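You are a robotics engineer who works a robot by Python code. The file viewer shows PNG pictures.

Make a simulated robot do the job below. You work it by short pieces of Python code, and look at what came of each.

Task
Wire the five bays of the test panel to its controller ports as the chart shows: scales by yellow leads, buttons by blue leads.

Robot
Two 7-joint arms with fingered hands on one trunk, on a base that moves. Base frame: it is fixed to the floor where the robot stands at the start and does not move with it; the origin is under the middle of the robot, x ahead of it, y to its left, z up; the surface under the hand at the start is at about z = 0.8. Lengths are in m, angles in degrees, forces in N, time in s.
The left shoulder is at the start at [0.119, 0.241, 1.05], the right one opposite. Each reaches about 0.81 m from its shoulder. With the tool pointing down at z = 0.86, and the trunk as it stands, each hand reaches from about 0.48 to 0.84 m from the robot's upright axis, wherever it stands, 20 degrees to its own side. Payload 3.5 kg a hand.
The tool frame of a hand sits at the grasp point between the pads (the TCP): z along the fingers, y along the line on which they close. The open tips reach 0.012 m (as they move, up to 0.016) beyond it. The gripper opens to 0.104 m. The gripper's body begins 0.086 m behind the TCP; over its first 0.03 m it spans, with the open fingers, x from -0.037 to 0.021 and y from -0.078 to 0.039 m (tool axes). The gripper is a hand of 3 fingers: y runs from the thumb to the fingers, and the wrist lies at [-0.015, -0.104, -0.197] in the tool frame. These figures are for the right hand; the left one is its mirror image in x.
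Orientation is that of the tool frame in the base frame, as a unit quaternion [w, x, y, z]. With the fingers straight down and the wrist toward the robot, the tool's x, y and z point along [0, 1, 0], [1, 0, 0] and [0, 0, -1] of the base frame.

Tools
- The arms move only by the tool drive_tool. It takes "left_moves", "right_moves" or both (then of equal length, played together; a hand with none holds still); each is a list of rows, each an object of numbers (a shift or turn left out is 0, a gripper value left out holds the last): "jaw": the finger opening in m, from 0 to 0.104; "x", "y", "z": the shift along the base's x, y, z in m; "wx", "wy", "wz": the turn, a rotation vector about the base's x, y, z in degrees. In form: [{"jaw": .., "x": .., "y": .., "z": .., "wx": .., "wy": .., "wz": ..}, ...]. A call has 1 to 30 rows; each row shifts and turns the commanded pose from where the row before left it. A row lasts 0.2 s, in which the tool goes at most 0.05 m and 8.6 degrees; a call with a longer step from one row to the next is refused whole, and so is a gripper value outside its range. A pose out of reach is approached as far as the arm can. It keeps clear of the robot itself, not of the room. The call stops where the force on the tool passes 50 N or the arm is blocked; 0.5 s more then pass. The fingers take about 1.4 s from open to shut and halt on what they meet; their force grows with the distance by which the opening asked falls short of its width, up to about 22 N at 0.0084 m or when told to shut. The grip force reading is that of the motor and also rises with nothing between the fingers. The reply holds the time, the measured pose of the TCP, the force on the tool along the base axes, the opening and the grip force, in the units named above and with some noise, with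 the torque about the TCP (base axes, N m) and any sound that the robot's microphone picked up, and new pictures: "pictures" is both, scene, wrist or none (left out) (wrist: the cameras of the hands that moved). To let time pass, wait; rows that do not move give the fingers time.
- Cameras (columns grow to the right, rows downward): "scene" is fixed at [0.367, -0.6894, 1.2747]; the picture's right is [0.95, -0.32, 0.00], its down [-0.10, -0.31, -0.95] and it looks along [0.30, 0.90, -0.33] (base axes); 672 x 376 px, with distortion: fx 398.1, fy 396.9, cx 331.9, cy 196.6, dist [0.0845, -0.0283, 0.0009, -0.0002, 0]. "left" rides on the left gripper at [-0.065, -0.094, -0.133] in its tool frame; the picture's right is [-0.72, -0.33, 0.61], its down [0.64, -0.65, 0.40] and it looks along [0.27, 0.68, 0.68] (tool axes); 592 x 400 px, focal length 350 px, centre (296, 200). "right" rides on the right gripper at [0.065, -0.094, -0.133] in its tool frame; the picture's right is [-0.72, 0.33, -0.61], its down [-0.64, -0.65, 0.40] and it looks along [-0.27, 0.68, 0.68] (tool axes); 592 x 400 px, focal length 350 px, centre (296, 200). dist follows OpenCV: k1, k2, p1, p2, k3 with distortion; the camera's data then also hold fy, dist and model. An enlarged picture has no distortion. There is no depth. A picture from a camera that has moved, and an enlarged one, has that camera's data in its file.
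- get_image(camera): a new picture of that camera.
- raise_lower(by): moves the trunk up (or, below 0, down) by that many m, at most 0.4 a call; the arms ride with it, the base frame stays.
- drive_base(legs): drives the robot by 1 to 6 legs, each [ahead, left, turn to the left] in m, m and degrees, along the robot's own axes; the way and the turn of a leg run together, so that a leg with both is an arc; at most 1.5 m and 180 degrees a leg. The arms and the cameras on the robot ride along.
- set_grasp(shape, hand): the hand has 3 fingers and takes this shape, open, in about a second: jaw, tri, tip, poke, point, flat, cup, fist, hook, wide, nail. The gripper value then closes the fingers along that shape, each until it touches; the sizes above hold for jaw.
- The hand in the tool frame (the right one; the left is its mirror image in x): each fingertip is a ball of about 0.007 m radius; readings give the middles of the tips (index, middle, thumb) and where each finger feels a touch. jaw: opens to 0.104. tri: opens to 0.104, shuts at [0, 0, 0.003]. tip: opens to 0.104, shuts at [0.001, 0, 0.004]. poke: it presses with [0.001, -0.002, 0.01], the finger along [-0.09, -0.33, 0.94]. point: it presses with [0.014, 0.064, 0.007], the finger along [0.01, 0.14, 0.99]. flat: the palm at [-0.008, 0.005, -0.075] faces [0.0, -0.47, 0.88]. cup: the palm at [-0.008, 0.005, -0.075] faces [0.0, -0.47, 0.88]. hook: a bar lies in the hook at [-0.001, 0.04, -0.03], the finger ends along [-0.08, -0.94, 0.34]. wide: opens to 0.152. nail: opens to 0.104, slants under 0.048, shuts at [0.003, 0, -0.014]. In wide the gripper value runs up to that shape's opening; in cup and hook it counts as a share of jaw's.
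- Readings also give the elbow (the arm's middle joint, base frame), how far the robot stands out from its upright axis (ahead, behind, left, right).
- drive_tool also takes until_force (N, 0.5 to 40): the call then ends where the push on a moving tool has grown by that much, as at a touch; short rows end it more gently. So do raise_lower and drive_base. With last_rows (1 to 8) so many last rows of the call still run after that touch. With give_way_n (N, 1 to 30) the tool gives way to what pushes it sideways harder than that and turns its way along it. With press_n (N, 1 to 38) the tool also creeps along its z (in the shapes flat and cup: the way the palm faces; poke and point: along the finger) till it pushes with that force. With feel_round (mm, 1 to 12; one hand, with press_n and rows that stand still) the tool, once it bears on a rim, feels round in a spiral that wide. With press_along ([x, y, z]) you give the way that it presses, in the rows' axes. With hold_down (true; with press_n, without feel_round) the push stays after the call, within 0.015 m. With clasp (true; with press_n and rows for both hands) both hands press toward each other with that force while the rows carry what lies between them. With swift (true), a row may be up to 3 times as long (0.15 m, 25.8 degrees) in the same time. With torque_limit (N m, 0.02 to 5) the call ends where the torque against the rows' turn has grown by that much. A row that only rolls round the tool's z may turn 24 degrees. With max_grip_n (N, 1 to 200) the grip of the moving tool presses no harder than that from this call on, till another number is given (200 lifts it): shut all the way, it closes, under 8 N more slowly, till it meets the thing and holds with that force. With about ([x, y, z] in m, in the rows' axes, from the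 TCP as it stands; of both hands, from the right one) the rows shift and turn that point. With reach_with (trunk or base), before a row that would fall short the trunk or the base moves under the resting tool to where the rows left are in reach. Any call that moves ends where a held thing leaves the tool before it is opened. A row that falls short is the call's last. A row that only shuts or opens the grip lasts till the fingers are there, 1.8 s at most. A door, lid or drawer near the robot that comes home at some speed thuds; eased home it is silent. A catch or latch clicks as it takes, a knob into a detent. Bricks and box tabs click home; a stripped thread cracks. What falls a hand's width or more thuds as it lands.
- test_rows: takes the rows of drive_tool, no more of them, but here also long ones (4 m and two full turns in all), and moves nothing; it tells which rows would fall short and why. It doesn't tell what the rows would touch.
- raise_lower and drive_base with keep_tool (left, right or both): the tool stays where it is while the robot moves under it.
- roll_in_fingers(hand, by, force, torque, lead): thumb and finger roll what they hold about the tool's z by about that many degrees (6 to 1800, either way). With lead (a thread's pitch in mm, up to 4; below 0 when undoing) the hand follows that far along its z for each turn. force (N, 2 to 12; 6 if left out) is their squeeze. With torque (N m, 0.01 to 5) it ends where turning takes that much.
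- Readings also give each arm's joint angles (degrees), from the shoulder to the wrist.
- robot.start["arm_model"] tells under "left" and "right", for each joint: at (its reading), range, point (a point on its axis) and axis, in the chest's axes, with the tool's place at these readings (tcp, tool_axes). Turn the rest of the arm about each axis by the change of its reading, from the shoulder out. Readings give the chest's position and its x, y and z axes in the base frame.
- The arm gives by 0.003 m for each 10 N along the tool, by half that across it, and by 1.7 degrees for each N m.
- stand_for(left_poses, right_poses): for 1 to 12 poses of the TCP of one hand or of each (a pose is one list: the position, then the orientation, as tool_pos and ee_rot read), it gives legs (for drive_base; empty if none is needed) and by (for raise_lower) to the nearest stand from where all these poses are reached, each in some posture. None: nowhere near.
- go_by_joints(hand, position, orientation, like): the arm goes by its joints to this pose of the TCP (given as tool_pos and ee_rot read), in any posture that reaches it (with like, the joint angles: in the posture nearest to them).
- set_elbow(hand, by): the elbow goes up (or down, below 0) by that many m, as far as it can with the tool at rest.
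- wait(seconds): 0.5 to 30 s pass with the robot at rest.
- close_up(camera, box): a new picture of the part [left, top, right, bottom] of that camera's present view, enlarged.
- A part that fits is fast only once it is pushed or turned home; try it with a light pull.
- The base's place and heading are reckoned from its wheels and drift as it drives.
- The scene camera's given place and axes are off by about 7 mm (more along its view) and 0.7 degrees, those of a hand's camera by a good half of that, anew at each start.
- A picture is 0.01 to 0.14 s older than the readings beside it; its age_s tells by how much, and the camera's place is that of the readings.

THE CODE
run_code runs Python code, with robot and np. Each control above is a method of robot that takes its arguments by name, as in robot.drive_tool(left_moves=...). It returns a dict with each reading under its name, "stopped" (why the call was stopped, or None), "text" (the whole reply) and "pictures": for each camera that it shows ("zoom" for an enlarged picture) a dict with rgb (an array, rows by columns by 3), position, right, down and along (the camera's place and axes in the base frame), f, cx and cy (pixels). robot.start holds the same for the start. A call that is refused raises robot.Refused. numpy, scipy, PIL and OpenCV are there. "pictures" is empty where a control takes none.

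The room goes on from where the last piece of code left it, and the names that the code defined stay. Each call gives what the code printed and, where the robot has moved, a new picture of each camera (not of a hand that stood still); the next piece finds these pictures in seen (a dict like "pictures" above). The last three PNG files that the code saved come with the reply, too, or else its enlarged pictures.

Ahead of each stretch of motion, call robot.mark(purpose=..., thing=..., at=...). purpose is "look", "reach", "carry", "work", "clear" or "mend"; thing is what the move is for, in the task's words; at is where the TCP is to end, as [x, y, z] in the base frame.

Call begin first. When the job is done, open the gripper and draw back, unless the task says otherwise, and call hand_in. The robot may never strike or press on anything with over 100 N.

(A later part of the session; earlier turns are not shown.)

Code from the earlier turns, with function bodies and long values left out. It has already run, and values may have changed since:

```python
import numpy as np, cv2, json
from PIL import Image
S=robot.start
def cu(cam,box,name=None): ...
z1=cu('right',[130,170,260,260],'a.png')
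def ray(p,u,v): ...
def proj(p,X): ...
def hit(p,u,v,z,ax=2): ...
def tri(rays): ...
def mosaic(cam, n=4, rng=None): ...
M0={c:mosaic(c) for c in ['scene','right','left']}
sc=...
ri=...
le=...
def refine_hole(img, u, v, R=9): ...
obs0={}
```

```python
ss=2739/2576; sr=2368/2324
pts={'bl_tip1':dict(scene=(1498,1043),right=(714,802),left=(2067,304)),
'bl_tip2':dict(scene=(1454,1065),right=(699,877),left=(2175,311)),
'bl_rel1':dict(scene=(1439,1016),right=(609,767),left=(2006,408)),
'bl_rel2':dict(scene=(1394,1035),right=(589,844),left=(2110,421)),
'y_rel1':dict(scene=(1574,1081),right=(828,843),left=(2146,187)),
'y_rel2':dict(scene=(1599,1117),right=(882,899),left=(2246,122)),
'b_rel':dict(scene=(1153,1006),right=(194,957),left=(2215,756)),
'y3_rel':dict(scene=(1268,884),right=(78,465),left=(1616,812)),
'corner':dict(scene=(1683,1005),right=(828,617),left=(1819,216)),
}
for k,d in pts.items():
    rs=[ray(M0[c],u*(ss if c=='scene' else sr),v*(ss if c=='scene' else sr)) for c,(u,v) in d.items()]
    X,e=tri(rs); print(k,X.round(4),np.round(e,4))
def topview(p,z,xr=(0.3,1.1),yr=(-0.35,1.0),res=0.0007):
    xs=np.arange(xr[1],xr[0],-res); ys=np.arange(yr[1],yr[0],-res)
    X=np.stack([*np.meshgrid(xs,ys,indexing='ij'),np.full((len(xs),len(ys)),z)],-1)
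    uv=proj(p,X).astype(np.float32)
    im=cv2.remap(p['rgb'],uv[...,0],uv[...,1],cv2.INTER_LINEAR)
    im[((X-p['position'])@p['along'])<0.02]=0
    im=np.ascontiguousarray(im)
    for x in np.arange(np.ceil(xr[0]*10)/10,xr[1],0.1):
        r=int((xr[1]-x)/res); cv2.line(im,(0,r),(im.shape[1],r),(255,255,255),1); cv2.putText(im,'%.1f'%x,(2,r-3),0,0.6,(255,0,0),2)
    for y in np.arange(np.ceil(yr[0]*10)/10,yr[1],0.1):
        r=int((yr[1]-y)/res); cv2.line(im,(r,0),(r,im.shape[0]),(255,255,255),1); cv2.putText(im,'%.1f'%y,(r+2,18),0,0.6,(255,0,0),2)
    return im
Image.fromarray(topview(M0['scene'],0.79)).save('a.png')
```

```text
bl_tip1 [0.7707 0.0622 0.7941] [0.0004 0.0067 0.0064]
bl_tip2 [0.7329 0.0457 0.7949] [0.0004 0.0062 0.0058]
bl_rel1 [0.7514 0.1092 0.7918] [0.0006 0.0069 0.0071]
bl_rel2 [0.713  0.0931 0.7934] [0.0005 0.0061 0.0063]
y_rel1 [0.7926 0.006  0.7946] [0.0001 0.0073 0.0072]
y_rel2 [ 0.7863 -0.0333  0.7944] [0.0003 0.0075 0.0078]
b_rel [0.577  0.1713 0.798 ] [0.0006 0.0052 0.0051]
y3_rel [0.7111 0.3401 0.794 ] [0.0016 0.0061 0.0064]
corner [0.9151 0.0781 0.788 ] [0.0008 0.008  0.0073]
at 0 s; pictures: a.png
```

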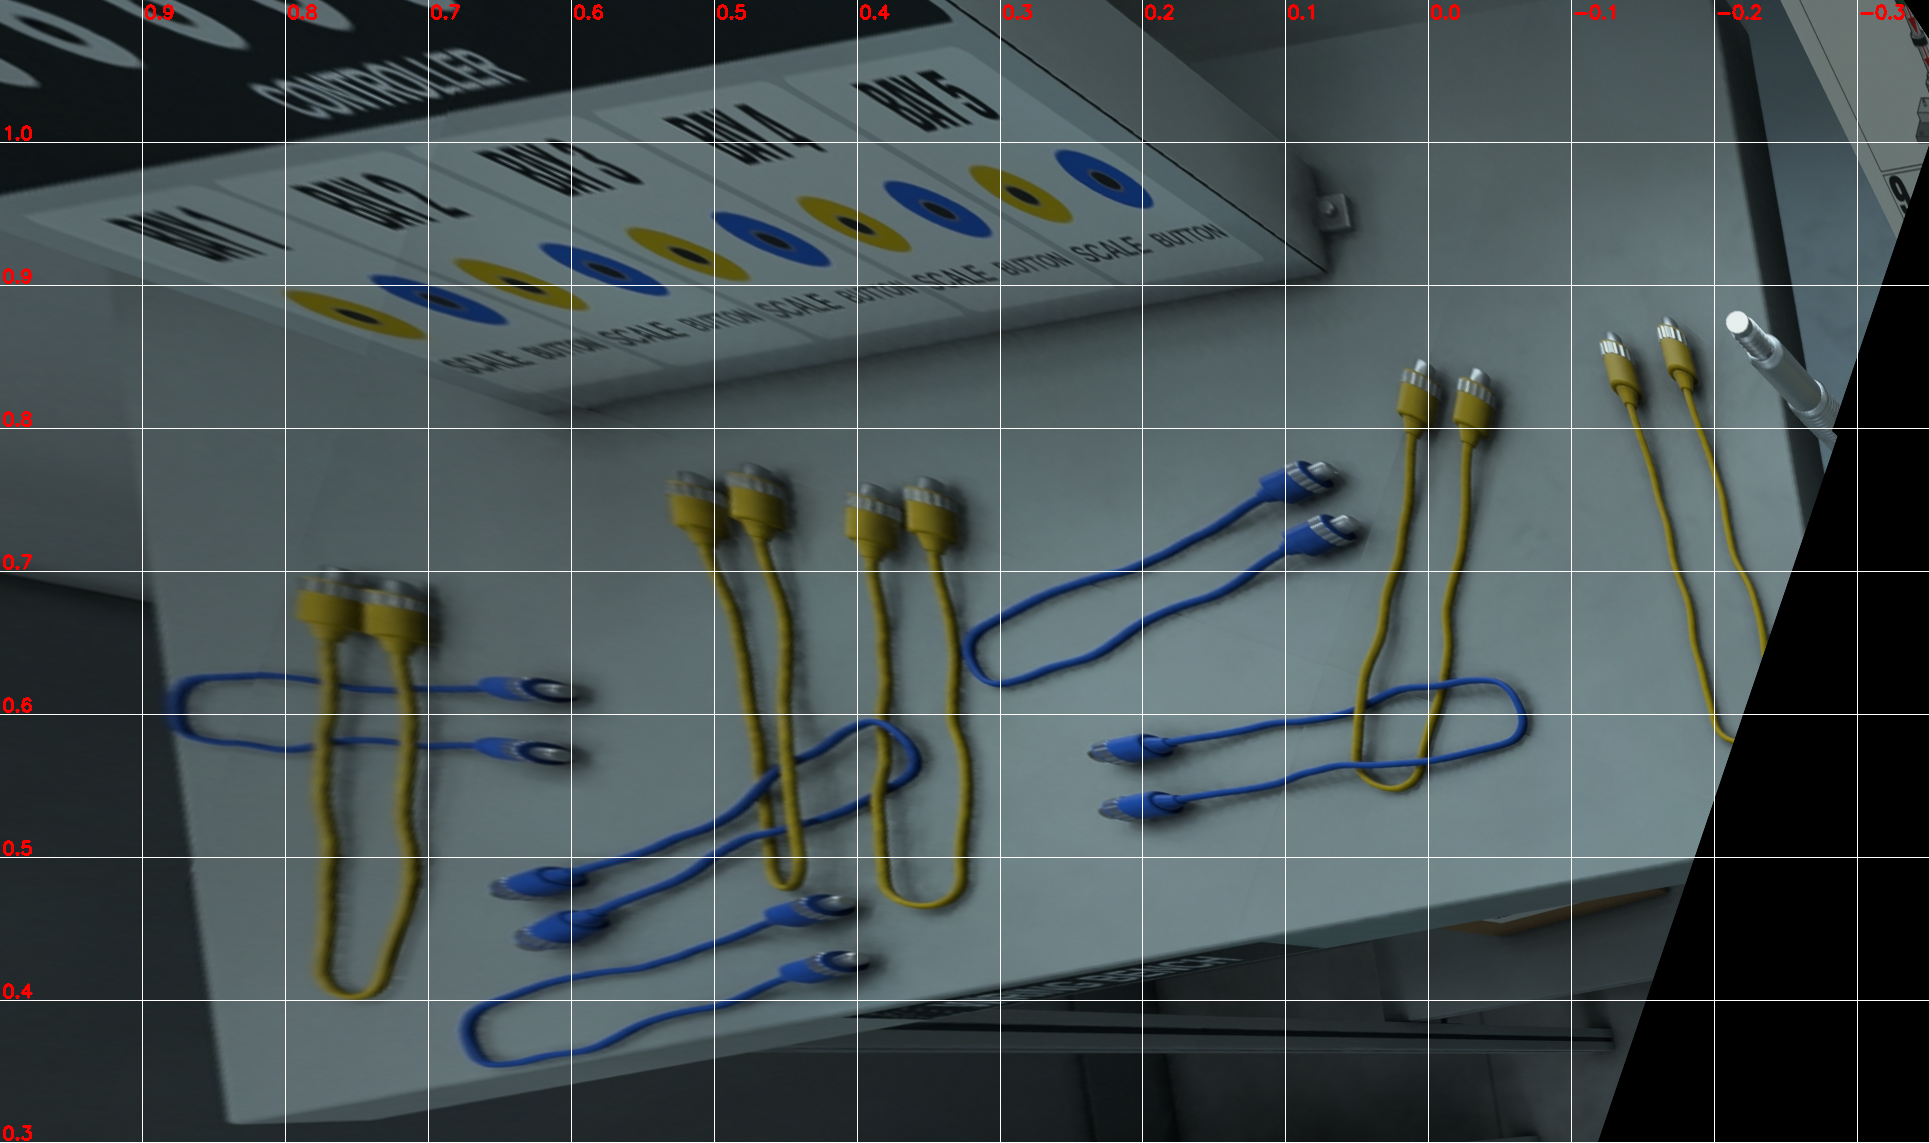

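```python
from scipy.spatial.transform import Rotation as Rot
from scipy.optimize import least_squares
def q2R(q): return Rot.from_quat([q[1],q[2],q[3],q[0]]).as_matrix()
def R2q(R):
    x,y,z,w=Rot.from_matrix(R).as_quat(); return [w,x,y,z]
def tips_w(r,h):
    R=q2R(r[h+'_ee_rot']);p=np.array(r[h+'_tool_pos'])
    return np.array(r[h+'_fingertips'])@R.T+p
def zoom_at(cam,X,half,base=None):
    p=base if base is not None else S['pictures'][cam]
    u,v=proj(p,X); W,H=(672,376) if cam=='scene' else (592,400)
    hw,hh=half,half*H/W
    u=np.clip(u,hw,W-hw);v=np.clip(v,hh,H-hh)
    return cu(cam,[int(round(u-hw)),int(round(v-hh)),int(round(u+hw)),int(round(v+hh))])
def drawballs(z,Xs,r=0.007,col=(255,0,0)):
    im=z['rgb'].copy()
    for X in Xs:
        d=X-z['position'];D=np.linalg.norm(d);d=d/D
        a=np.cross(d,[0.3,0.2,1]);a/=np.linalg.norm(a);b=np.cross(d,a)
        t=np.linspace(0,2*np.pi,40)[:,None]
        uv=proj(z,X+r*(a*np.cos(t)+b*np.sin(t)))
        for q in uv: cv2.circle(im,(int(round(q[0])),int(round(q[1]))),1,col,-1)
    return im
ims=[];Z={}
for h in('right','left'):
    T=tips_w(S,h)
    Z[h,'f']=zoom_at(h,T[:2].mean(0),50); Z[h,'t']=zoom_at(h,T[2],50)
    ims.append(np.hstack([drawballs(Z[h,'f'],T),drawballs(Z[h,'t'],T)]))
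Image.fromarray(np.vstack(ims)).save('a.png')
ims=[]
for h in('right','left'):
    T=tips_w(S,h)
    Z['s',h]=zoom_at('scene',T.mean(0)+[0,0,0.02],56)
    ims.append(drawballs(Z['s',h],T))
Image.fromarray(np.vstack(ims)).resize((1344,1504)).save('b.png')
```

```text
at 0 s; pictures: a.png, b.png
```

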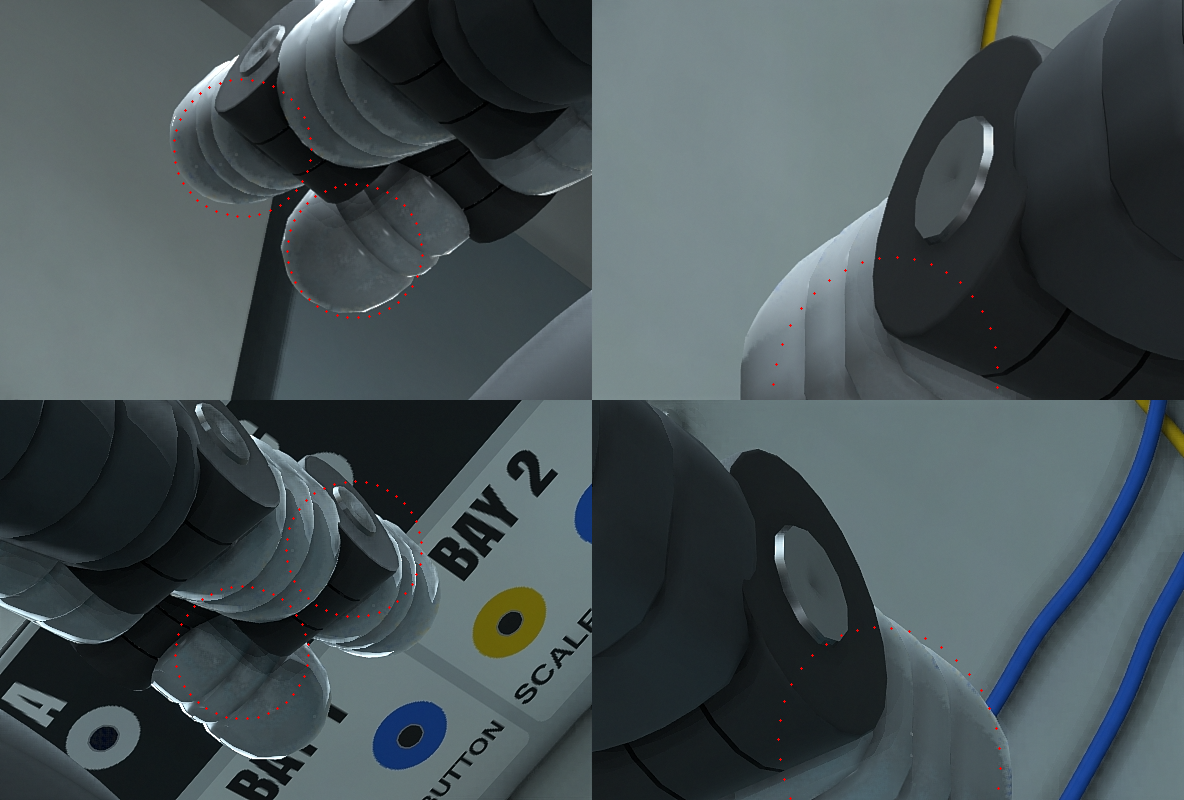

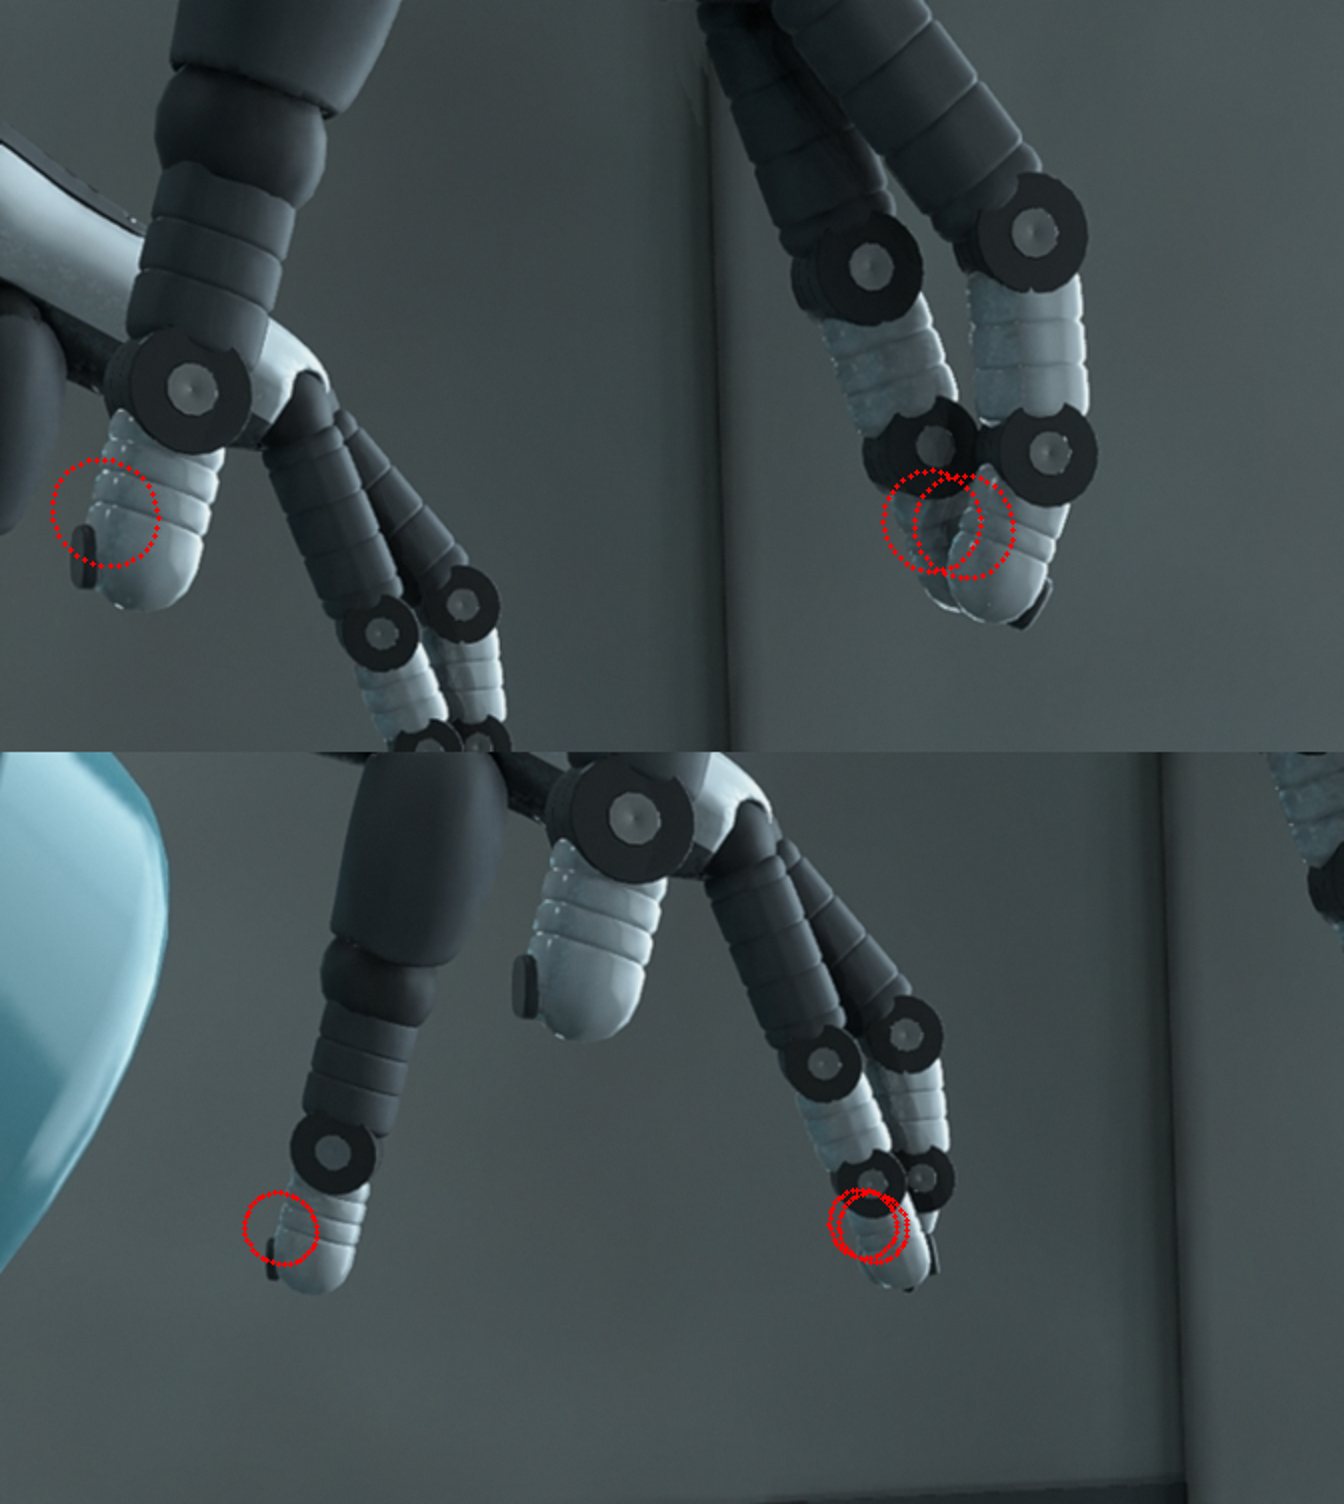

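```python
UP='A B C D E F G H J K'.split(); LO='S1 B1 S2 B2 S3 B3 S4 B4 S5 B5'.split()
def sock(k,pp):
    # pp: x,y,yaw,zlow,dz,pitch
    i=UP.index(k) if k in UP else LO.index(k)
    l=np.array([-np.sin(pp[2]),np.cos(pp[2]),0])
    return np.array([pp[0],pp[1],pp[3]+(pp[4] if k in UP else 0)])+l*(4.5-i)*pp[5]
def corr(p,e):
    # e: offset (camera axes) and rotation (camera axes)
    R=np.stack([p['right'],p['down'],p['along']],1)
    U,_,Vt=np.linalg.svd(R);R=U@Vt
    R2=R@Rot.from_rotvec(e[3:]).as_matrix()
    q=dict(p);q['position']=np.array(p['position'])+R@e[:3];q['right'],q['down'],q['along']=R2.T
    return q
def lite(p): return {k:v for k,v in p.items() if k!='rgb'}
TR=tips_w(S,'right');TL=tips_w(S,'left')
# fixed point observations: (cam, pic, X, uv, sigma m)
FIX=[('scene',lite(Z['s','right']),TR[2],(147/2,558/2),0.0007),('scene',lite(Z['s','right']),TR[1],(997/2,575/2),0.0007),
('scene',lite(Z['s','left']),TL[2],(316/2,(1257-752)/2),0.0007),('scene',lite(Z['s','left']),TL[0],(897/2,(1255-752)/2),0.0007),
('right',lite(Z['right','f']),TR[0],(238,137),0.0007),('right',lite(Z['right','f']),TR[1],(349,246),0.0007),
('left',lite(Z['left','f']),TL[0],(372,190),0.0007),('left',lite(Z['left','f']),TL[1],(263,292),0.0007)]
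SOB=[(c,lite(M0[c]),k,uv,0) for c in obs0 for k,uv in obs0[c].items()]
CI={'scene':0,'right':1,'left':2}
def res0(x):
    E=x[:18].reshape(3,6);pp=x[18:24];r=[]
    for c,p,X,uv,s in FIX:
        q=corr(p,E[CI[c]]);D=np.linalg.norm(X-q['position'])
        r+=list((proj(q,X)-uv)/q['f']*D/s)
    cache={}
    for c,p,k,uv,st in SOB:
        if id(p) not in cache: cache[id(p)]=corr(p,E[CI[c]])
        q=cache[id(p)]
        r+=list((proj(q,sock(k,pp))-uv)/q['f']/0.0004)
    sg=np.array([[.004,.004,.007]+[.007]*3,[.0025]*3+[.004]*3,[.0025]*3+[.004]*3])
    r+=list((E/sg).ravel())
    return np.array(r)
x0=np.r_[np.zeros(18),0.863,0.354,0.177,0.846,0.101,0.053]
sol=least_squares(res0,x0,x_scale=0.001)
np.set_printoptions(suppress=True,precision=4,linewidth=160)
print(sol.x[:18].reshape(3,6),sol.x[18:],np.degrees(sol.x[20]));r=res0(sol.x);print(r[:16].round(1),np.std(r[16:-18]),r[-18:].round(1))
print(np.sqrt(np.diag(np.linalg.inv(sol.jac.T@sol.jac))))
EC={c:sol.x[6*i:6*i+6] for c,i in CI.items()};PP=sol.x[18:24].copy()
for k,d in pts.items():
    rs=[ray(corr(M0[c],EC[c]),u*(ss if c=='scene' else sr),v*(ss if c=='scene' else sr)) for c,(u,v) in d.items()]
    X,e=tri(rs); print(k,X.round(4),np.round(e,4))
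```

```text
[[-0.0027 -0.0026 -0.0058  0.0031  0.0003 -0.0075]
 [ 0.0002 -0.0004  0.0026 -0.0075  0.002  -0.008 ]
 [-0.0013 -0.0031 -0.0033  0.0053 -0.0035 -0.0072]] [0.8586 0.3494 0.1833 0.8551 0.1006 0.0522] 10.50007662670747
[-0.  -0.6 -0.1 -0.2 -1.1 -0.5  1.   1.1 -0.1 -0.1  0.2 -0.7  0.5 -0.   0.1 -0.3] 0.21587669726648803 [-0.7 -0.7 -0.8  0.4  0.  -1.1  0.1 -0.2  1.  -1.9  0.5 -2.  -0.5 -1.2 -1.3  1.3 -0.9 -1.8]
[0.0013 0.001  0.0028 0.0011 0.0015 0.0014 0.0006 0.0007 0.0011 0.002  0.0013 0.0012 0.0006 0.0006 0.0008 0.0017 0.0015 0.0011 0.0014 0.0008 0.0016 0.0017
 0.0003 0.0001]
bl_tip1 [0.7684 0.0587 0.8027] [0.0004 0.0004 0.0001]
bl_tip2 [0.7311 0.0422 0.8033] [0.0009 0.0004 0.0005]
bl_rel1 [0.749  0.1052 0.8004] [0.0002 0.0007 0.0008]
bl_rel2 [0.711  0.0891 0.8018] [0.0002 0.0003 0.0001]
y_rel1 [0.7905 0.0029 0.8031] [0.0003 0.0011 0.0008]
y_rel2 [ 0.7845 -0.0362  0.8029] [0.0002 0.0014 0.0014]
b_rel [0.5759 0.1663 0.8056] [0.0015 0.0009 0.0006]
y3_rel [0.7078 0.3334 0.8028] [0.001  0.0011 0.0002]
corner [0.9117 0.0746 0.7971] [0.0004 0.0007 0.0005]
at 0 s; pictures: none, as the robot has not moved
```

```python
def rect(p,C,ax,ay,w,h,res):
    us=(np.arange(int(w/res))-w/res/2)*res; vs=(np.arange(int(h/res))-h/res/2)*res
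    X=np.asarray(C)+us[None,:,None]*np.asarray(ax)-vs[:,None,None]*np.asarray(ay)
    uv=proj(p,X).astype(np.float32)
    return np.ascontiguousarray(cv2.remap(p['rgb'],uv[...,0],uv[...,1],cv2.INTER_LINEAR))
def grid(im,res,step=0.01):
    h,w=im.shape[:2];s=step/res
    for k in range(-50,50):
        c=(255,80,80) if k==0 else (255,255,255)
        u=int(round(w/2+k*s));v=int(round(h/2+k*s))
        if 0<=u<w: im[::4,u]=c
        if 0<=v<h: im[v,::4]=c
    return im
MR=corr(M0['right'],EC['right']);ML=corr(M0['left'],EC['left']);MS=corr(M0['scene'],EC['scene'])
ims=[]
tip=np.array([0.7684,0.0587,0.8035]);rel=np.array([0.749,0.1052,0.8035]);a=(tip-rel)/np.linalg.norm(tip-rel);b=np.cross([0,0,1],a)
ims.append(np.hstack([grid(rect(m,(tip+rel)/2,a,b,0.08,0.04,0.0001),0.0001) for m in(MR,ML)]))
tip=hit(MR,40*sr,893*sr,0.8035);rel=hit(MR,194*sr,957*sr,0.8035);a=(tip-rel)/np.linalg.norm(tip-rel);b=np.cross([0,0,1],a);print(tip,rel)
ims.append(np.hstack([grid(rect(m,(tip+rel)/2,a,b,0.08,0.04,0.0001),0.0001) for m in(MR,ML)]))
Image.fromarray(np.vstack(ims)).save('a.png')
n_=np.array([np.cos(PP[2]),np.sin(PP[2]),0]);l_=np.array([-n_[1],n_[0],0]);ez=np.array([0,0,1.])
Image.fromarray(np.hstack([grid(rect(m,sock('G',PP),-l_,ez,0.06,0.06,0.0001),0.0001) for m in(MR,ML)])).save('b.png')
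# robot body from the scene view
for uv in[(440,1100),(422,745),(395,1250),(400,1420)]:
    print([hit(MS,uv[0]*ss,uv[1]*ss,y,1).round(3) for y in(-0.1,0,0.1)])
# table edge, panel, chart
for nm,uv in dict(edge1=(727,747),edge2=(955,1095),edge3=(1185,1430),far=(2290,1168)).items():
    X=hit(MS,uv[0]*ss,uv[1]*ss,0.794);print(nm,X,(X-PP[[0,1,3]])@n_,(X-PP[[0,1,3]])@l_)
X,e=tri([ray(MS,1416*ss,314*ss),ray(ML,424*sr,426*sr)]);print('chart top left',X,e,(X-PP[[0,1,3]])@n_,(X-PP[[0,1,3]])@l_)
X,e=tri([ray(MS,1715*ss,705*ss),ray(MR,1036*sr,399*sr)]);print('panel top right',X,e,(X-PP[[0,1,3]])@n_,(X-PP[[0,1,3]])@l_)
X,e=tri([ray(MS,1953*ss,1293*ss),ray(MR,1548*sr,1396*sr)]);print('rod top',X,e,(X-PP[[0,1,3]])@n_,(X-PP[[0,1,3]])@l_)
```

```text
[0.5665 0.2171 0.8035] [0.5775 0.1667 0.8035]
[array([ 0.224, -0.1  ,  0.958]), array([ 0.201, -0.   ,  0.904]), array([0.177, 0.1  , 0.85 ])]
[array([ 0.24 , -0.1  ,  1.102]), array([0.219, 0.   , 1.072]), array([0.199, 0.1  , 1.042])]
[array([ 0.198, -0.1  ,  0.895]), array([ 0.171, -0.   ,  0.83 ]), array([0.143, 0.1  , 0.765])]
[array([ 0.187, -0.1  ,  0.814]), array([ 0.158, -0.   ,  0.736]), array([0.128, 0.1  , 0.657])]
edge1 [0.3119 0.8337 0.794 ] -0.44927659247297713 0.5758194605203628
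edge2 [0.4405 0.1156 0.794 ] -0.4537494800966483 -0.15368875221004386
edge3 [ 0.4983 -0.1849  0.794 ] -0.45166690808059734 -0.45974926455481624
far [ 1.1304 -0.1872  0.794 ] 0.1694633595820515 -0.5771991802032603
chart top left [0.9226 0.5752 1.2131] [np.float64(2.337611073325892e-05), np.float64(2.337611073246472e-05)] 0.10402632689808218 0.21038136090102533
panel top right [0.9123 0.0747 1.0045] [np.float64(0.00022796375369894895), np.float64(0.0002279637536992679)] 0.0026773453839843697 -0.2799192515570724
rod top [ 0.6941 -0.3852  0.9672] [np.float64(0.0006283702263324631), np.float64(0.0006283702263323555)] -0.29565526248913465 -0.6923581325029055
at 0 s; pictures: a.png, b.png
```

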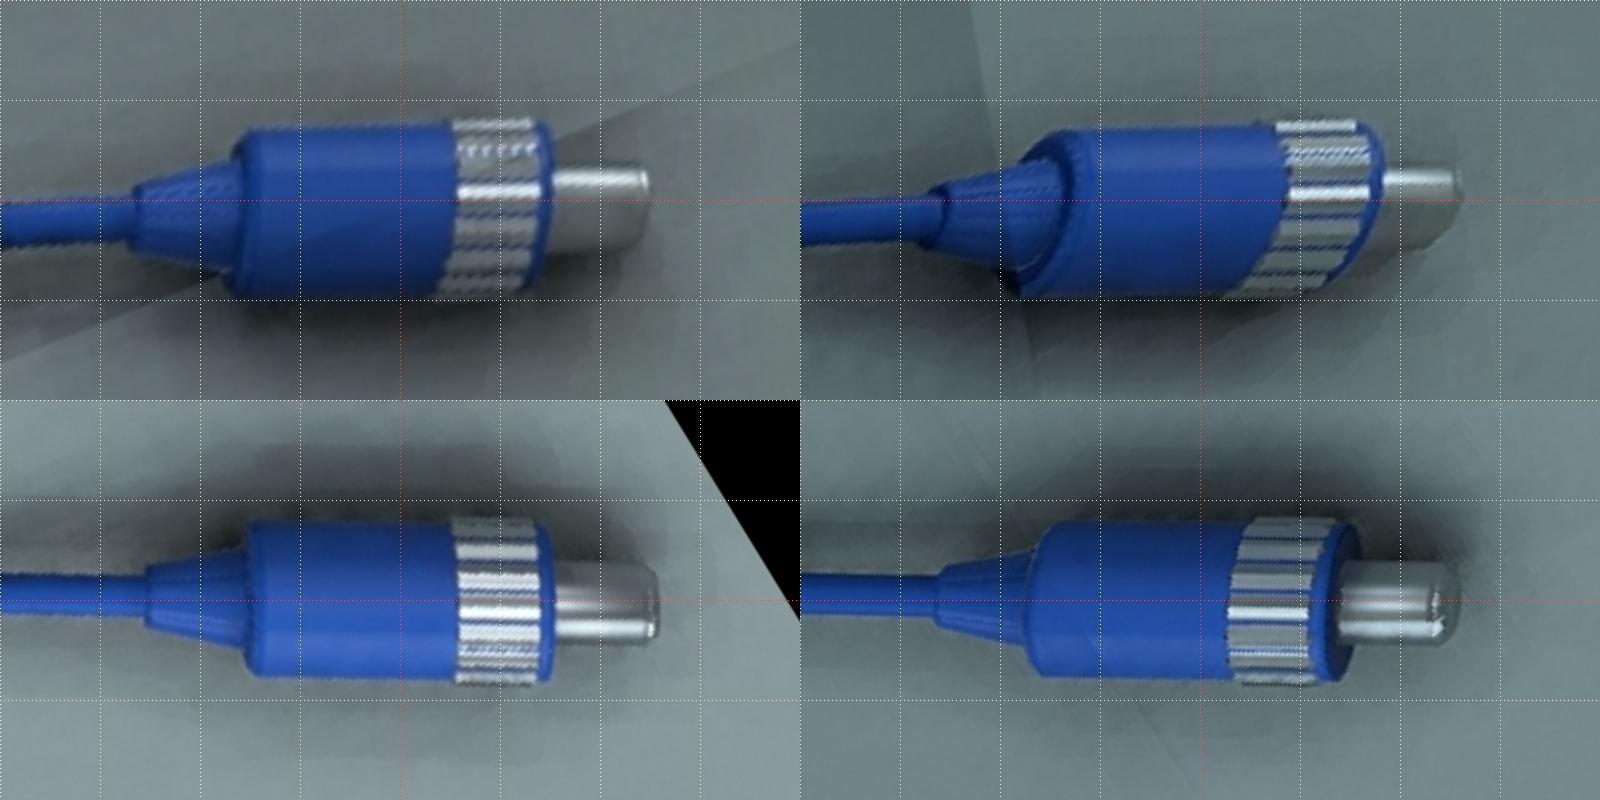

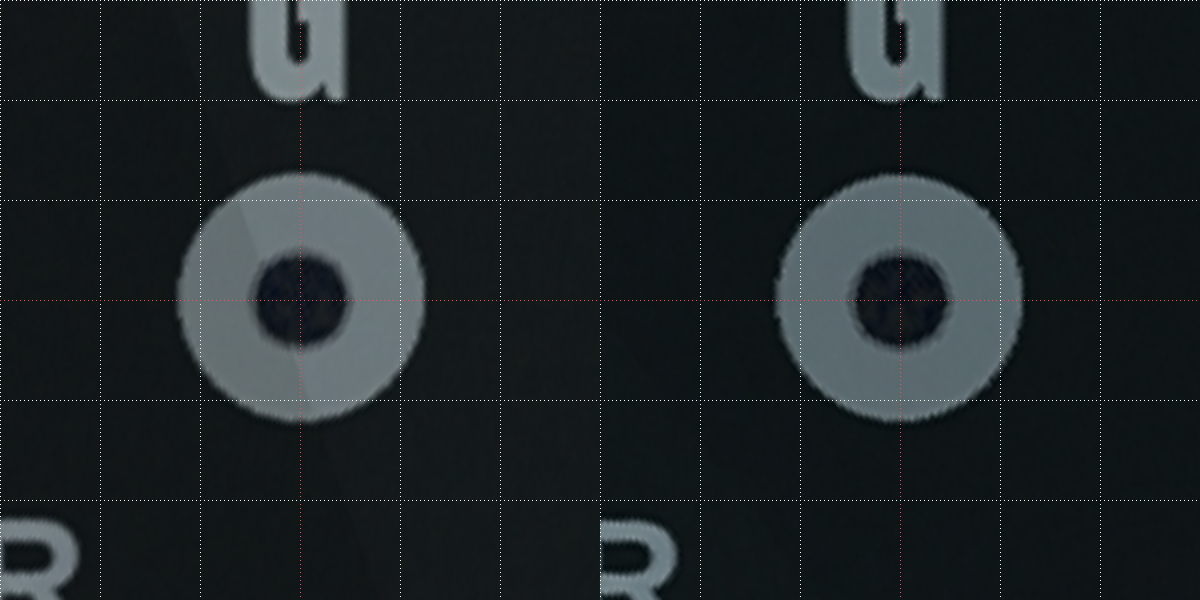

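```python
AM=S['arm_model']
def fk(h,q,full=False):
    m=AM[h];R=np.eye(3);t=np.zeros(3);P=[];Ax=[]
    for i in range(7):
        a=np.array(m['axis'][i]);a=a/np.linalg.norm(a);p=np.array(m['point'][i])
        P.append(R@p+t);Ax.append(R@a)
        Ri=Rot.from_rotvec(a*np.radians(q[i]-m['at'][i])).as_matrix()
        t=R@(p-Ri@p)+t;R=R@Ri
    pos=R@np.array(m['tcp'])+t;Rt=R@np.array(m['tool_axes']).T
    return (pos,Rt,np.array(P),np.array(Ax)) if full else (pos,Rt)
def Rz(a): return Rot.from_rotvec([0,0,a]).as_matrix()
CH_P=np.array(S['chest position'])-[0.0044,0,0];CH_R=np.array(S['chest axes']).T
def chest_at(st): # st=(x,y,yaw)
    return Rz(st[2])@CH_P+[st[0],st[1],0],Rz(st[2])@CH_R
def ik(h,pos,R,chest,q0,w=0.0,iters=60):
    cp,cR=chest;pt=cR.T@(pos-cp);Rt=cR.T@R
    lim=np.array(AM[h]['range']);q=np.clip(np.array(q0,float),lim[:,0],lim[:,1]);mid=lim.mean(1);hw=(lim[:,1]-lim[:,0])/2
    for it in range(iters):
        p,Rc,P,Ax=fk(h,q,True)
        e=np.r_[pt-p,0.2*Rot.from_matrix(Rt@Rc.T).as_rotvec()]
        J=np.vstack([np.cross(Ax,p-P).T,0.2*Ax.T])
        Ji=J.T@np.linalg.inv(J@J.T+1e-4*np.eye(6))
        dq=Ji@e
        if w and it<iters-12: dq+=(np.eye(7)-np.linalg.pinv(J)@J)@(-w*((q-mid)/hw)**5)
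        n=np.abs(dq).max()
        if n>0.3: dq*=0.3/n
        q=np.clip(q+np.degrees(dq),lim[:,0],lim[:,1])
        if np.linalg.norm(e)<1e-5 and not w: break
    p,Rc,P,Ax=fk(h,q,True)
    err=np.linalg.norm(np.r_[pt-p,0.2*Rot.from_matrix(Rt@Rc.T).as_rotvec()])
    return q,err,P@cR.T+cp
def grasp_R(h,a,th,roll=0):
    a=np.array(a,float);a/=np.linalg.norm(a);t=np.radians(th)
    up=ez-a*(a@ez);up/=np.linalg.norm(up)
    z=np.sin(t)*a-np.cos(t)*up;x=(np.cos(t)*a+np.sin(t)*up)*(-1 if h=='right' else 1)
    R=np.stack([x,np.cross(z,x),z],1)
    return Rot.from_rotvec(a*np.radians(roll)).as_matrix()@R
def W(n,l,z): return np.array([PP[0],PP[1],0])+n*n_+l*l_+z*ez
def PF(X): X=np.asarray(X);return np.stack([(X-[PP[0],PP[1],0])@n_,(X-[PP[0],PP[1],0])@l_,X[...,2]],-1)
def az(d): return np.cos(np.radians(d))*n_+np.sin(np.radians(d))*l_
def stand(d,l): X=W(-d,l,0);return (X[0],X[1],PP[2])
rng=np.random.default_rng(0)
def sols(h,pos,R,chest,N=8):
    lim=np.array(AM[h]['range']);out=[]
    for k in range(N):
        q0=rng.uniform(lim[:,0],lim[:,1])*0.7;q0[:4]=[60,45,-30,60]
        q,e,P=ik(h,pos,R,chest,q0,w=0.4)
        if e<1e-3 and not any(np.abs(q-o[0]).max()<25 for o in out): out.append((q,P))
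    return out
plugs0={'Y1':(-0.1,-0.475,10),'Y2':(-0.1,-0.33,-14),'Ba':(-0.145,-0.24,-78),'Bb':(-0.31,-0.105,92),'Y3':(-0.116,0.03,-5),'Y4':(-0.085,0.15,5),'Y5':(-0.1,0.42,-8),'Bc':(-0.324,0.33,95),'Bd':(-0.378,0.147,-85),'Be':(-0.21,0.315,-100)}
ch=chest_at(stand(0.735,-0.03))
import time;t0=time.time()
for h in('right','left'):
    for k,(n,l,a) in plugs0.items():
        if (h=='right' and l>0.2) or (h=='left' and l<-0.2): continue
        print(h,k,[(q.round().astype(int).tolist(),PF(P[3]).round(2).tolist()) for q,P in sols(h,W(n,l,0.806),grasp_R(h,az(a),22),ch,5)])
    for k in(['S3','S4','B5','E','G','K'] if h=='right' else['S1','S2','B3','A','C','F']):
        print(h,k,[(q.round().astype(int).tolist(),PF(P[3]).round(2).tolist()) for q,P in sols(h,sock(k,PP)-0.02*n_,grasp_R(h,n_,22),ch,5)])
print(time.time()-t0)
X=hit(MS,868*ss,1410*ss,0);print('leg',PF(X));o,d=ray(MS,873*ss,1215*ss);print('shelf',PF(o+d*np.linalg.norm((X-o)[:2])/np.linalg.norm(d[:2])))
Image.fromarray(np.hstack([zoom_at('left',sock('A',PP),25)['rgb'],zoom_at('right',sock('G',PP),25)['rgb'],zoom_at('right',sock('H',PP),25)['rgb']])).save('a.png')
```

```text
right Y1 [([97, 46, -81, 26, -53, 89, 51], [-0.39, -0.47, 1.02]), ([89, 43, -47, 26, 99, -95, -127], [-0.39, -0.46, 1.0])]
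right Y2 [([80, 57, -63, 86, 96, -56, -64], [-0.45, -0.51, 0.98]), ([65, 49, -36, 86, 82, -70, -64], [-0.45, -0.49, 0.93])]
right Ba [([92, 43, -84, 112, 37, -86, 51], [-0.38, -0.45, 1.0])]
right Bb [([91, 30, -79, 95, 119, -94, -123], [-0.35, -0.4, 0.98]), ([102, 31, -95, 95, -52, 86, 51], [-0.35, -0.4, 1.03])]
right Y3 [([84, 10, -68, 79, 62, -60, -30], [-0.34, -0.3, 0.95])]
right Y4 [([96, -21, -74, 25, 89, -51, -65], [-0.35, -0.14, 1.01]), ([99, -21, -86, 25, -79, 48, 115], [-0.35, -0.14, 1.02])]
right Bd []
right S3 [([98, -6, -63, 32, 84, -61, -68], [-0.32, -0.21, 1.02]), ([103, -5, -81, 32, -78, 56, 112], [-0.32, -0.22, 1.04])]
right S4 [([95, 13, -64, 51, 88, -64, -67], [-0.32, -0.31, 1.0]), ([97, 14, -69, 51, -87, 62, 113], [-0.32, -0.32, 1.01])]
right B5 [([102, 32, -81, 53, -65, 63, 96], [-0.35, -0.41, 1.03])]
right E [([111, -11, -59, 20, 87, -69, -70], [-0.33, -0.19, 1.09])]
right G [([113, 13, -82, 47, -70, 65, 114], [-0.32, -0.31, 1.09]), ([104, 10, -59, 47, 88, -74, -65], [-0.32, -0.3, 1.06])]
right K [([113, 30, -82, 48, -64, 72, 99], [-0.35, -0.4, 1.09]), ([104, 27, -57, 48, 96, -81, -78], [-0.34, -0.39, 1.05])]
left Bb []
left Y3 [([83, 29, -65, 86, 82, -61, -54], [-0.36, 0.34, 0.95]), ([100, 32, -92, 86, -81, 44, 126], [-0.35, 0.35, 1.02])]
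left Y4 [([91, 44, -78, 83, -83, 52, 120], [-0.39, 0.4, 1.0]), ([79, 40, -58, 83, 85, -62, -60], [-0.39, 0.39, 0.95])]
left Y5 [([88, 44, -46, 28, 99, -94, -125], [-0.39, 0.41, 1.0]), ([96, 47, -79, 28, -55, 88, 53], [-0.4, 0.41, 1.02])]
left Bc []
left Bd [([96, 57, -89, 119, -56, 85, 56], [-0.43, 0.45, 1.02]), ([84, 56, -75, 119, 120, -91, -120], [-0.44, 0.44, 0.99])]
left Be [([110, 39, -113, 52, -55, 113, -5], [-0.37, 0.38, 1.06]), ([108, -8, 108, 52, -122, -115, 118], [-0.32, 0.19, 1.05])]
left S1 [([102, 36, -81, 47, -61, 68, 87], [-0.36, 0.36, 1.04]), ([91, 31, -49, 47, 92, -79, -90], [-0.36, 0.35, 1.0])]
left S2 [([90, 25, -54, 55, 88, -72, -76], [-0.34, 0.31, 0.99]), ([103, 29, -84, 55, -67, 60, 101], [-0.34, 0.33, 1.04])]
left B3 [([95, 6, -61, 46, 83, -64, -66], [-0.32, 0.21, 1.0]), ([99, 8, -74, 46, -85, 59, 115], [-0.32, 0.22, 1.02])]
left A [([104, 30, -55, 41, 96, -86, -87], [-0.35, 0.34, 1.06]), ([112, 33, -79, 41, -63, 78, 91], [-0.35, 0.35, 1.08])]
left C [([110, 26, -75, 51, -71, 72, 106], [-0.34, 0.32, 1.08]), ([104, 24, -60, 51, 96, -78, -73], [-0.33, 0.31, 1.05])]
left F [([113, 6, -82, 40, -71, 64, 115], [-0.32, 0.21, 1.09]), ([105, 3, -57, 40, 84, -73, -64], [-0.32, 0.2, 1.06])]
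10.491434812545776
leg [-0.387   0.5193  0.    ]
shelf [-0.3626  0.5142  0.2579]
at 0 s; pictures: a.png
```

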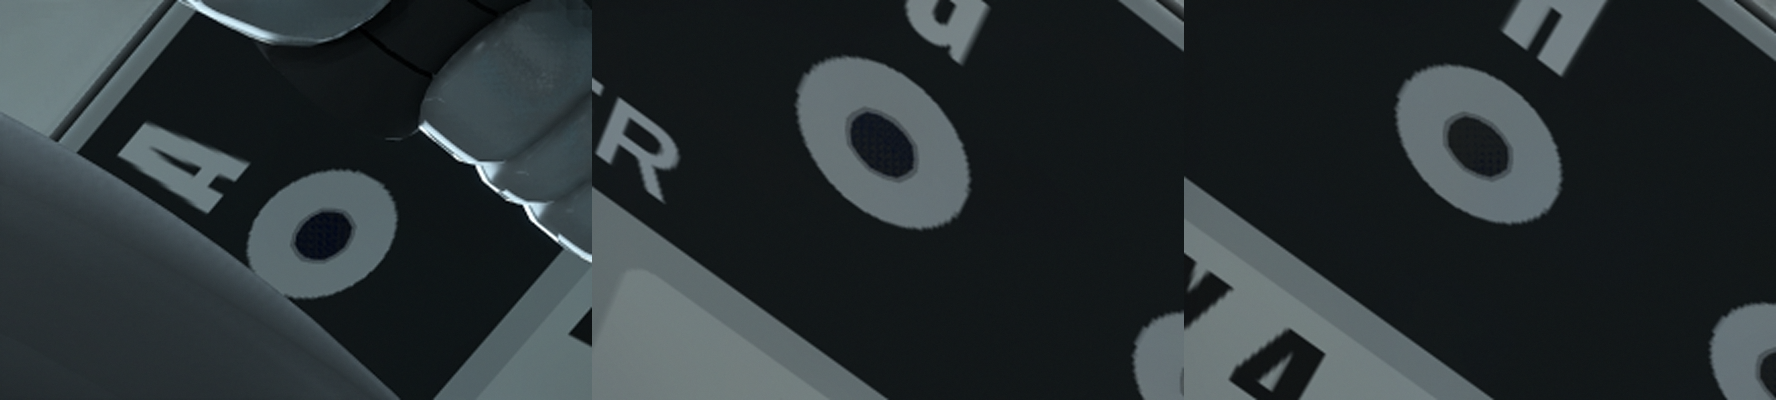

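```python
for h in('right','left'):
    p,R,P,Ax=fk(h,np.zeros(7),True);print(h);print(np.hstack([P,Ax]).round(4));print(p.round(4));print(R.round(3))
```

```text
right
[[ 0.02   -0.1735  0.      0.     -1.      0.    ]
 [ 0.02   -0.2405  0.     -1.      0.     -0.0001]
 [ 0.02   -0.2406 -0.0905  0.0001 -0.     -1.    ]
 [ 0.0488 -0.2405 -0.3016  0.0001 -1.     -0.    ]
 [ 0.02   -0.2406 -0.3907  0.     -0.     -1.    ]
 [ 0.02   -0.2405 -0.58    0.0001 -1.      0.0001]
 [ 0.02   -0.2405 -0.635   0.     -0.0001 -1.    ]]
[-0.0153 -0.2255 -0.8005]
[[-0.     0.799 -0.602]
 [ 1.    -0.    -0.   ]
 [-0.    -0.602 -0.799]]
left
[[ 0.02    0.1735  0.      0.     -1.      0.    ]
 [ 0.02    0.2405  0.      1.      0.     -0.    ]
 [ 0.02    0.2405 -0.0905 -0.      0.0001  1.    ]
 [ 0.0488  0.2404 -0.3016 -0.0001 -1.      0.0001]
 [ 0.02    0.2404 -0.3907  0.0001 -0.      1.    ]
 [ 0.02    0.2404 -0.5799 -0.     -1.      0.    ]
 [ 0.02    0.2404 -0.6349  0.0001  0.0001  1.    ]]
[-0.0153  0.2253 -0.8003]
[[ 0.     0.799 -0.602]
 [ 1.    -0.    -0.   ]
 [-0.    -0.602 -0.799]]
at 0 s; pictures: none, as the robot has not moved
```

```python
R0=np.array([[0,0.7986,-0.6018],[1,0,0],[0,-0.6018,-0.7986]])
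PSI=np.radians(np.arange(-30,181,5))   # 0 elbow down, 90 out, 180 up
def aik(h,pos,R,chest,psi=PSI):
    s=-1 if h=='right' else 1;cp,cR=chest
    pt=cR.T@(pos-cp);R7=cR.T@R@R0.T
    Sh=np.array([0.02,s*0.2405,0]);Wr=pt-R7@np.array([-0.0353,-s*0.0151,-0.2204]);v=Wr-Sh;D=np.linalg.norm(v)
    u1=np.array([0.0288,0,-0.3016]);u2=np.array([-0.0288,0,-0.2784]);L1,L2=np.linalg.norm(u1),np.linalg.norm(u2)
    c=(D*D-L1*L1-L2*L2)/(2*L1*L2)
    if abs(c)>1: return None
    q4=np.arccos(c)+np.arctan2(0.0288,0.3016)+np.arctan2(0.0288,0.2784)
    R4=Rot.from_rotvec([0,-q4,0]).as_matrix();v0=(u1+R4@u2)/D;e0=u1-v0*(u1@v0);e0/=np.linalg.norm(e0)
    B0=np.stack([v0,e0,np.cross(v0,e0)],1);v=v/D
    dn=cR.T@[0,0,-1.];dn=dn-v*(dn@v);dn/=np.linalg.norm(dn);out=np.cross(v,dn)*s
    e=np.cos(psi)[:,None]*dn+np.sin(psi)[:,None]*out
    R3=np.stack([np.tile(v,(len(psi),1)),e,np.cross(v,e)],2)@B0.T
    eu=Rot.from_matrix(R3).as_euler('YXZ');q1,q2,q3=-eu[:,0],s*eu[:,1],s*eu[:,2]
    ew=Rot.from_matrix(np.transpose(R3@R4,(0,2,1))@R7).as_euler('ZYZ')
    wrap=lambda a:(a+np.pi)%(2*np.pi)-np.pi
    Qm=np.degrees(np.stack([q1,q2,q3,np.full(len(psi),q4),s*ew[:,0],-ew[:,1],s*ew[:,2]],1))
    Qp=np.degrees(np.stack([q1,q2,q3,np.full(len(psi),q4),wrap(s*ew[:,0]+np.pi),ew[:,1],wrap(s*ew[:,2]+np.pi)],1))
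    El=(Sh+R3@u1)@cR.T+cp
    return dict(m=Qm,p=Qp,el=El,wr=cR@Wr+cp,D=D)
LIM=np.array(AM['right']['range'])
def marg(Q):
    m=np.minimum(Q-LIM[:,0],LIM[:,1]-Q);m[:,3]=np.minimum(Q[:,3]-12,144-Q[:,3]);return m.min(1)
def best(h,pos,R,ch,br):
    a=aik(h,pos,R,ch)
    if a is None: return -99,None
    m=marg(a[br]);m[a['el'][:,2]<0.92]=-99
    i=m.argmax();return m[i],a[br][i].round().astype(int).tolist(),PF(a['el'][i]).round(2).tolist(),int(np.degrees(PSI[i]))
a=aik('right',np.array(S['right_tool_pos']),q2R(S['right_ee_rot']),(np.array(S['chest position']),CH_R));i=np.linalg.norm(a['el']-S['right_elbow'],axis=1).argmin();print(a['p'][i],S['right_joint angles'],np.degrees(PSI[i]))
a=aik('left',np.array(S['left_tool_pos']),q2R(S['left_ee_rot']),(np.array(S['chest position']),CH_R));i=np.linalg.norm(a['el']-S['left_elbow'],axis=1).argmin();print(a['m'][i],S['left_joint angles'],np.degrees(PSI[i]))
TH=22
for d,l0 in[(0.735,-0.04),(0.735,0.1),(0.735,0.2),(0.735,0.3)]:
    ch=chest_at(stand(d,l0));print('stand',d,l0)
    for h in('right','left'):
        print(' ',h,{k:[int(best(h,W(n,l,0.806),grasp_R(h,az(a),TH),ch,b)[0]) for b in'mp'] for k,(n,l,a) in plugs0.items()})
        print(' ',h,{k:int(best(h,sock(k,PP)-0.02*n_,grasp_R(h,n_,TH),ch,'m')[0]) for k in LO+UP})
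```

```text
[ 153.5846   -5.3928  -66.8493   50.1802  -96.1948  113.6122 -123.5904] [154.1, -5.1, -68.1, 50.3, -94.8, 113.0, -123.5] 100.0
[ 151.1708   62.0159  -73.6948   90.9864   94.6265 -113.3205   30.5388] [147.9, 61.4, -69.0, 90.9, 92.9, -115.2, 30.6] 55.0
stand 0.735 -0.04
  right {'Y1': [21, 21], 'Y2': [57, 55], 'Ba': [32, 30], 'Bb': [31, 36], 'Y3': [34, 24], 'Y4': [-99, -99], 'Y5': [-99, -99], 'Bc': [-99, -99], 'Bd': [-15, -15], 'Be': [-99, -99]}
  right {'S1': -99, 'B1': -99, 'S2': -99, 'B2': -99, 'S3': 15, 'B3': 28, 'S4': 36, 'B4': 42, 'S5': 43, 'B5': 41, 'A': -99, 'B': -99, 'C': -99, 'D': -99, 'E': -99, 'F': 24, 'G': 33, 'H': 37, 'J': 38, 'K': 37}
  left {'Y1': [-99, -99], 'Y2': [-99, -99], 'Ba': [-99, -99], 'Bb': [7, 7], 'Y3': [56, 48], 'Y4': [60, 55], 'Y5': [4, 4], 'Bc': [-4, -4], 'Bd': [25, 25], 'Be': [5, 7]}
  left {'S1': 32, 'B1': 39, 'S2': 42, 'B2': 43, 'S3': 40, 'B3': 33, 'S4': 23, 'B4': -99, 'S5': -99, 'B5': -99, 'A': 27, 'B': 34, 'C': 38, 'D': 38, 'E': 36, 'F': 30, 'G': 17, 'H': -99, 'J': -99, 'K': -99}
stand 0.735 0.1
  right {'Y1': [-99, -99], 'Y2': [51, 53], 'Ba': [31, 29], 'Bb': [25, 27], 'Y3': [52, 33], 'Y4': [33, 33], 'Y5': [-99, -99], 'Bc': [-99, -99], 'Bd': [5, 5], 'Be': [-99, -99]}
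  right {'S1': -99, 'B1': -99, 'S2': 24, 'B2': 34, 'S3': 41, 'B3': 43, 'S4': 42, 'B4': 38, 'S5': 31, 'B5': 17, 'A': -99, 'B': -99, 'C': 20, 'D': 31, 'E': 36, 'F': 38, 'G': 37, 'H': 33, 'J': 25, 'K': -99}
  left {'Y1': [-99, -99], 'Y2': [-99, -99], 'Ba': [-99, -99], 'Bb': [-20, -20], 'Y3': [34, 34], 'Y4': [50, 38], 'Y5': [44, 51], 'Bc': [-3, -3], 'Bd': [30, 30], 'Be': [6, 15]}
  left {'S1': 43, 'B1': 41, 'S2': 35, 'B2': 26, 'S3': 11, 'B3': -99, 'S4': -99, 'B4': -99, 'S5': -99, 'B5': -99, 'A': 38, 'B': 37, 'C': 32, 'D': 22, 'E': -99, 'F': -99, 'G': -99, 'H': -99, 'J': -99, 'K': -99}
stand 0.735 0.2
  right {'Y1': [-99, -99], 'Y2': [12, 12], 'Ba': [39, 22], 'Bb': [14, 20], 'Y3': [50, 45], 'Y4': [49, 49], 'Y5': [-4, -4], 'Bc': [16, 16], 'Bd': [9, 9], 'Be': [-3, -3]}
  right {'S1': 23, 'B1': 33, 'S2': 41, 'B2': 43, 'S3': 42, 'B3': 39, 'S4': 32, 'B4': 19, 'S5': -99, 'B5': -99, 'A': 18, 'B': 30, 'C': 36, 'D': 38, 'E': 38, 'F': 34, 'G': 26, 'H': 6, 'J': -99, 'K': -99}
  left {'Y1': [-99, -99], 'Y2': [-99, -99], 'Ba': [-99, -99], 'Bb': [-99, -99], 'Y3': [14, 14], 'Y4': [34, 30], 'Y5': [53, 58], 'Bc': [8, 8], 'Bd': [38, 38], 'Be': [13, 19]}
  left {'S1': 36, 'B1': 27, 'S2': 13, 'B2': -99, 'S3': -99, 'B3': -99, 'S4': -99, 'B4': -99, 'S5': -99, 'B5': -99, 'A': 33, 'B': 23, 'C': -99, 'D': -99, 'E': -99, 'F': -99, 'G': -99, 'H': -99, 'J': -99, 'K': -99}
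stand 0.735 0.3
  right {'Y1': [-99, -99], 'Y2': [-99, -99], 'Ba': [53, 4], 'Bb': [1, 12], 'Y3': [55, 55], 'Y4': [58, 62], 'Y5': [23, 20], 'Bc': [32, 34], 'Bd': [-7, -7], 'Be': [15, 15]}
  right {'S1': 40, 'B1': 43, 'S2': 42, 'B2': 39, 'S3': 33, 'B3': 20, 'S4': -99, 'B4': -99, 'S5': -99, 'B5': -99, 'A': 36, 'B': 38, 'C': 38, 'D': 34, 'E': 27, 'F': 9, 'G': -99, 'H': -99, 'J': -99, 'K': -99}
  left {'Y1': [-99, -99], 'Y2': [-99, -99], 'Ba': [-99, -99], 'Bb': [-99, -99], 'Y3': [-99, -99], 'Y4': [14, 14], 'Y5': [59, 60], 'Bc': [17, 17], 'Bd': [19, 19], 'Be': [14, 18]}
  left {'S1': 16, 'B1': -99, 'S2': -99, 'B2': -99, 'S3': -99, 'B3': -99, 'S4': -99, 'B4': -99, 'S5': -99, 'B5': -99, 'A': -99, 'B': -99, 'C': -99, 'D': -99, 'E': -99, 'F': -99, 'G': -99, 'H': -99, 'J': -99, 'K': -99}
at 0 s; pictures: none, as the robot has not moved
```

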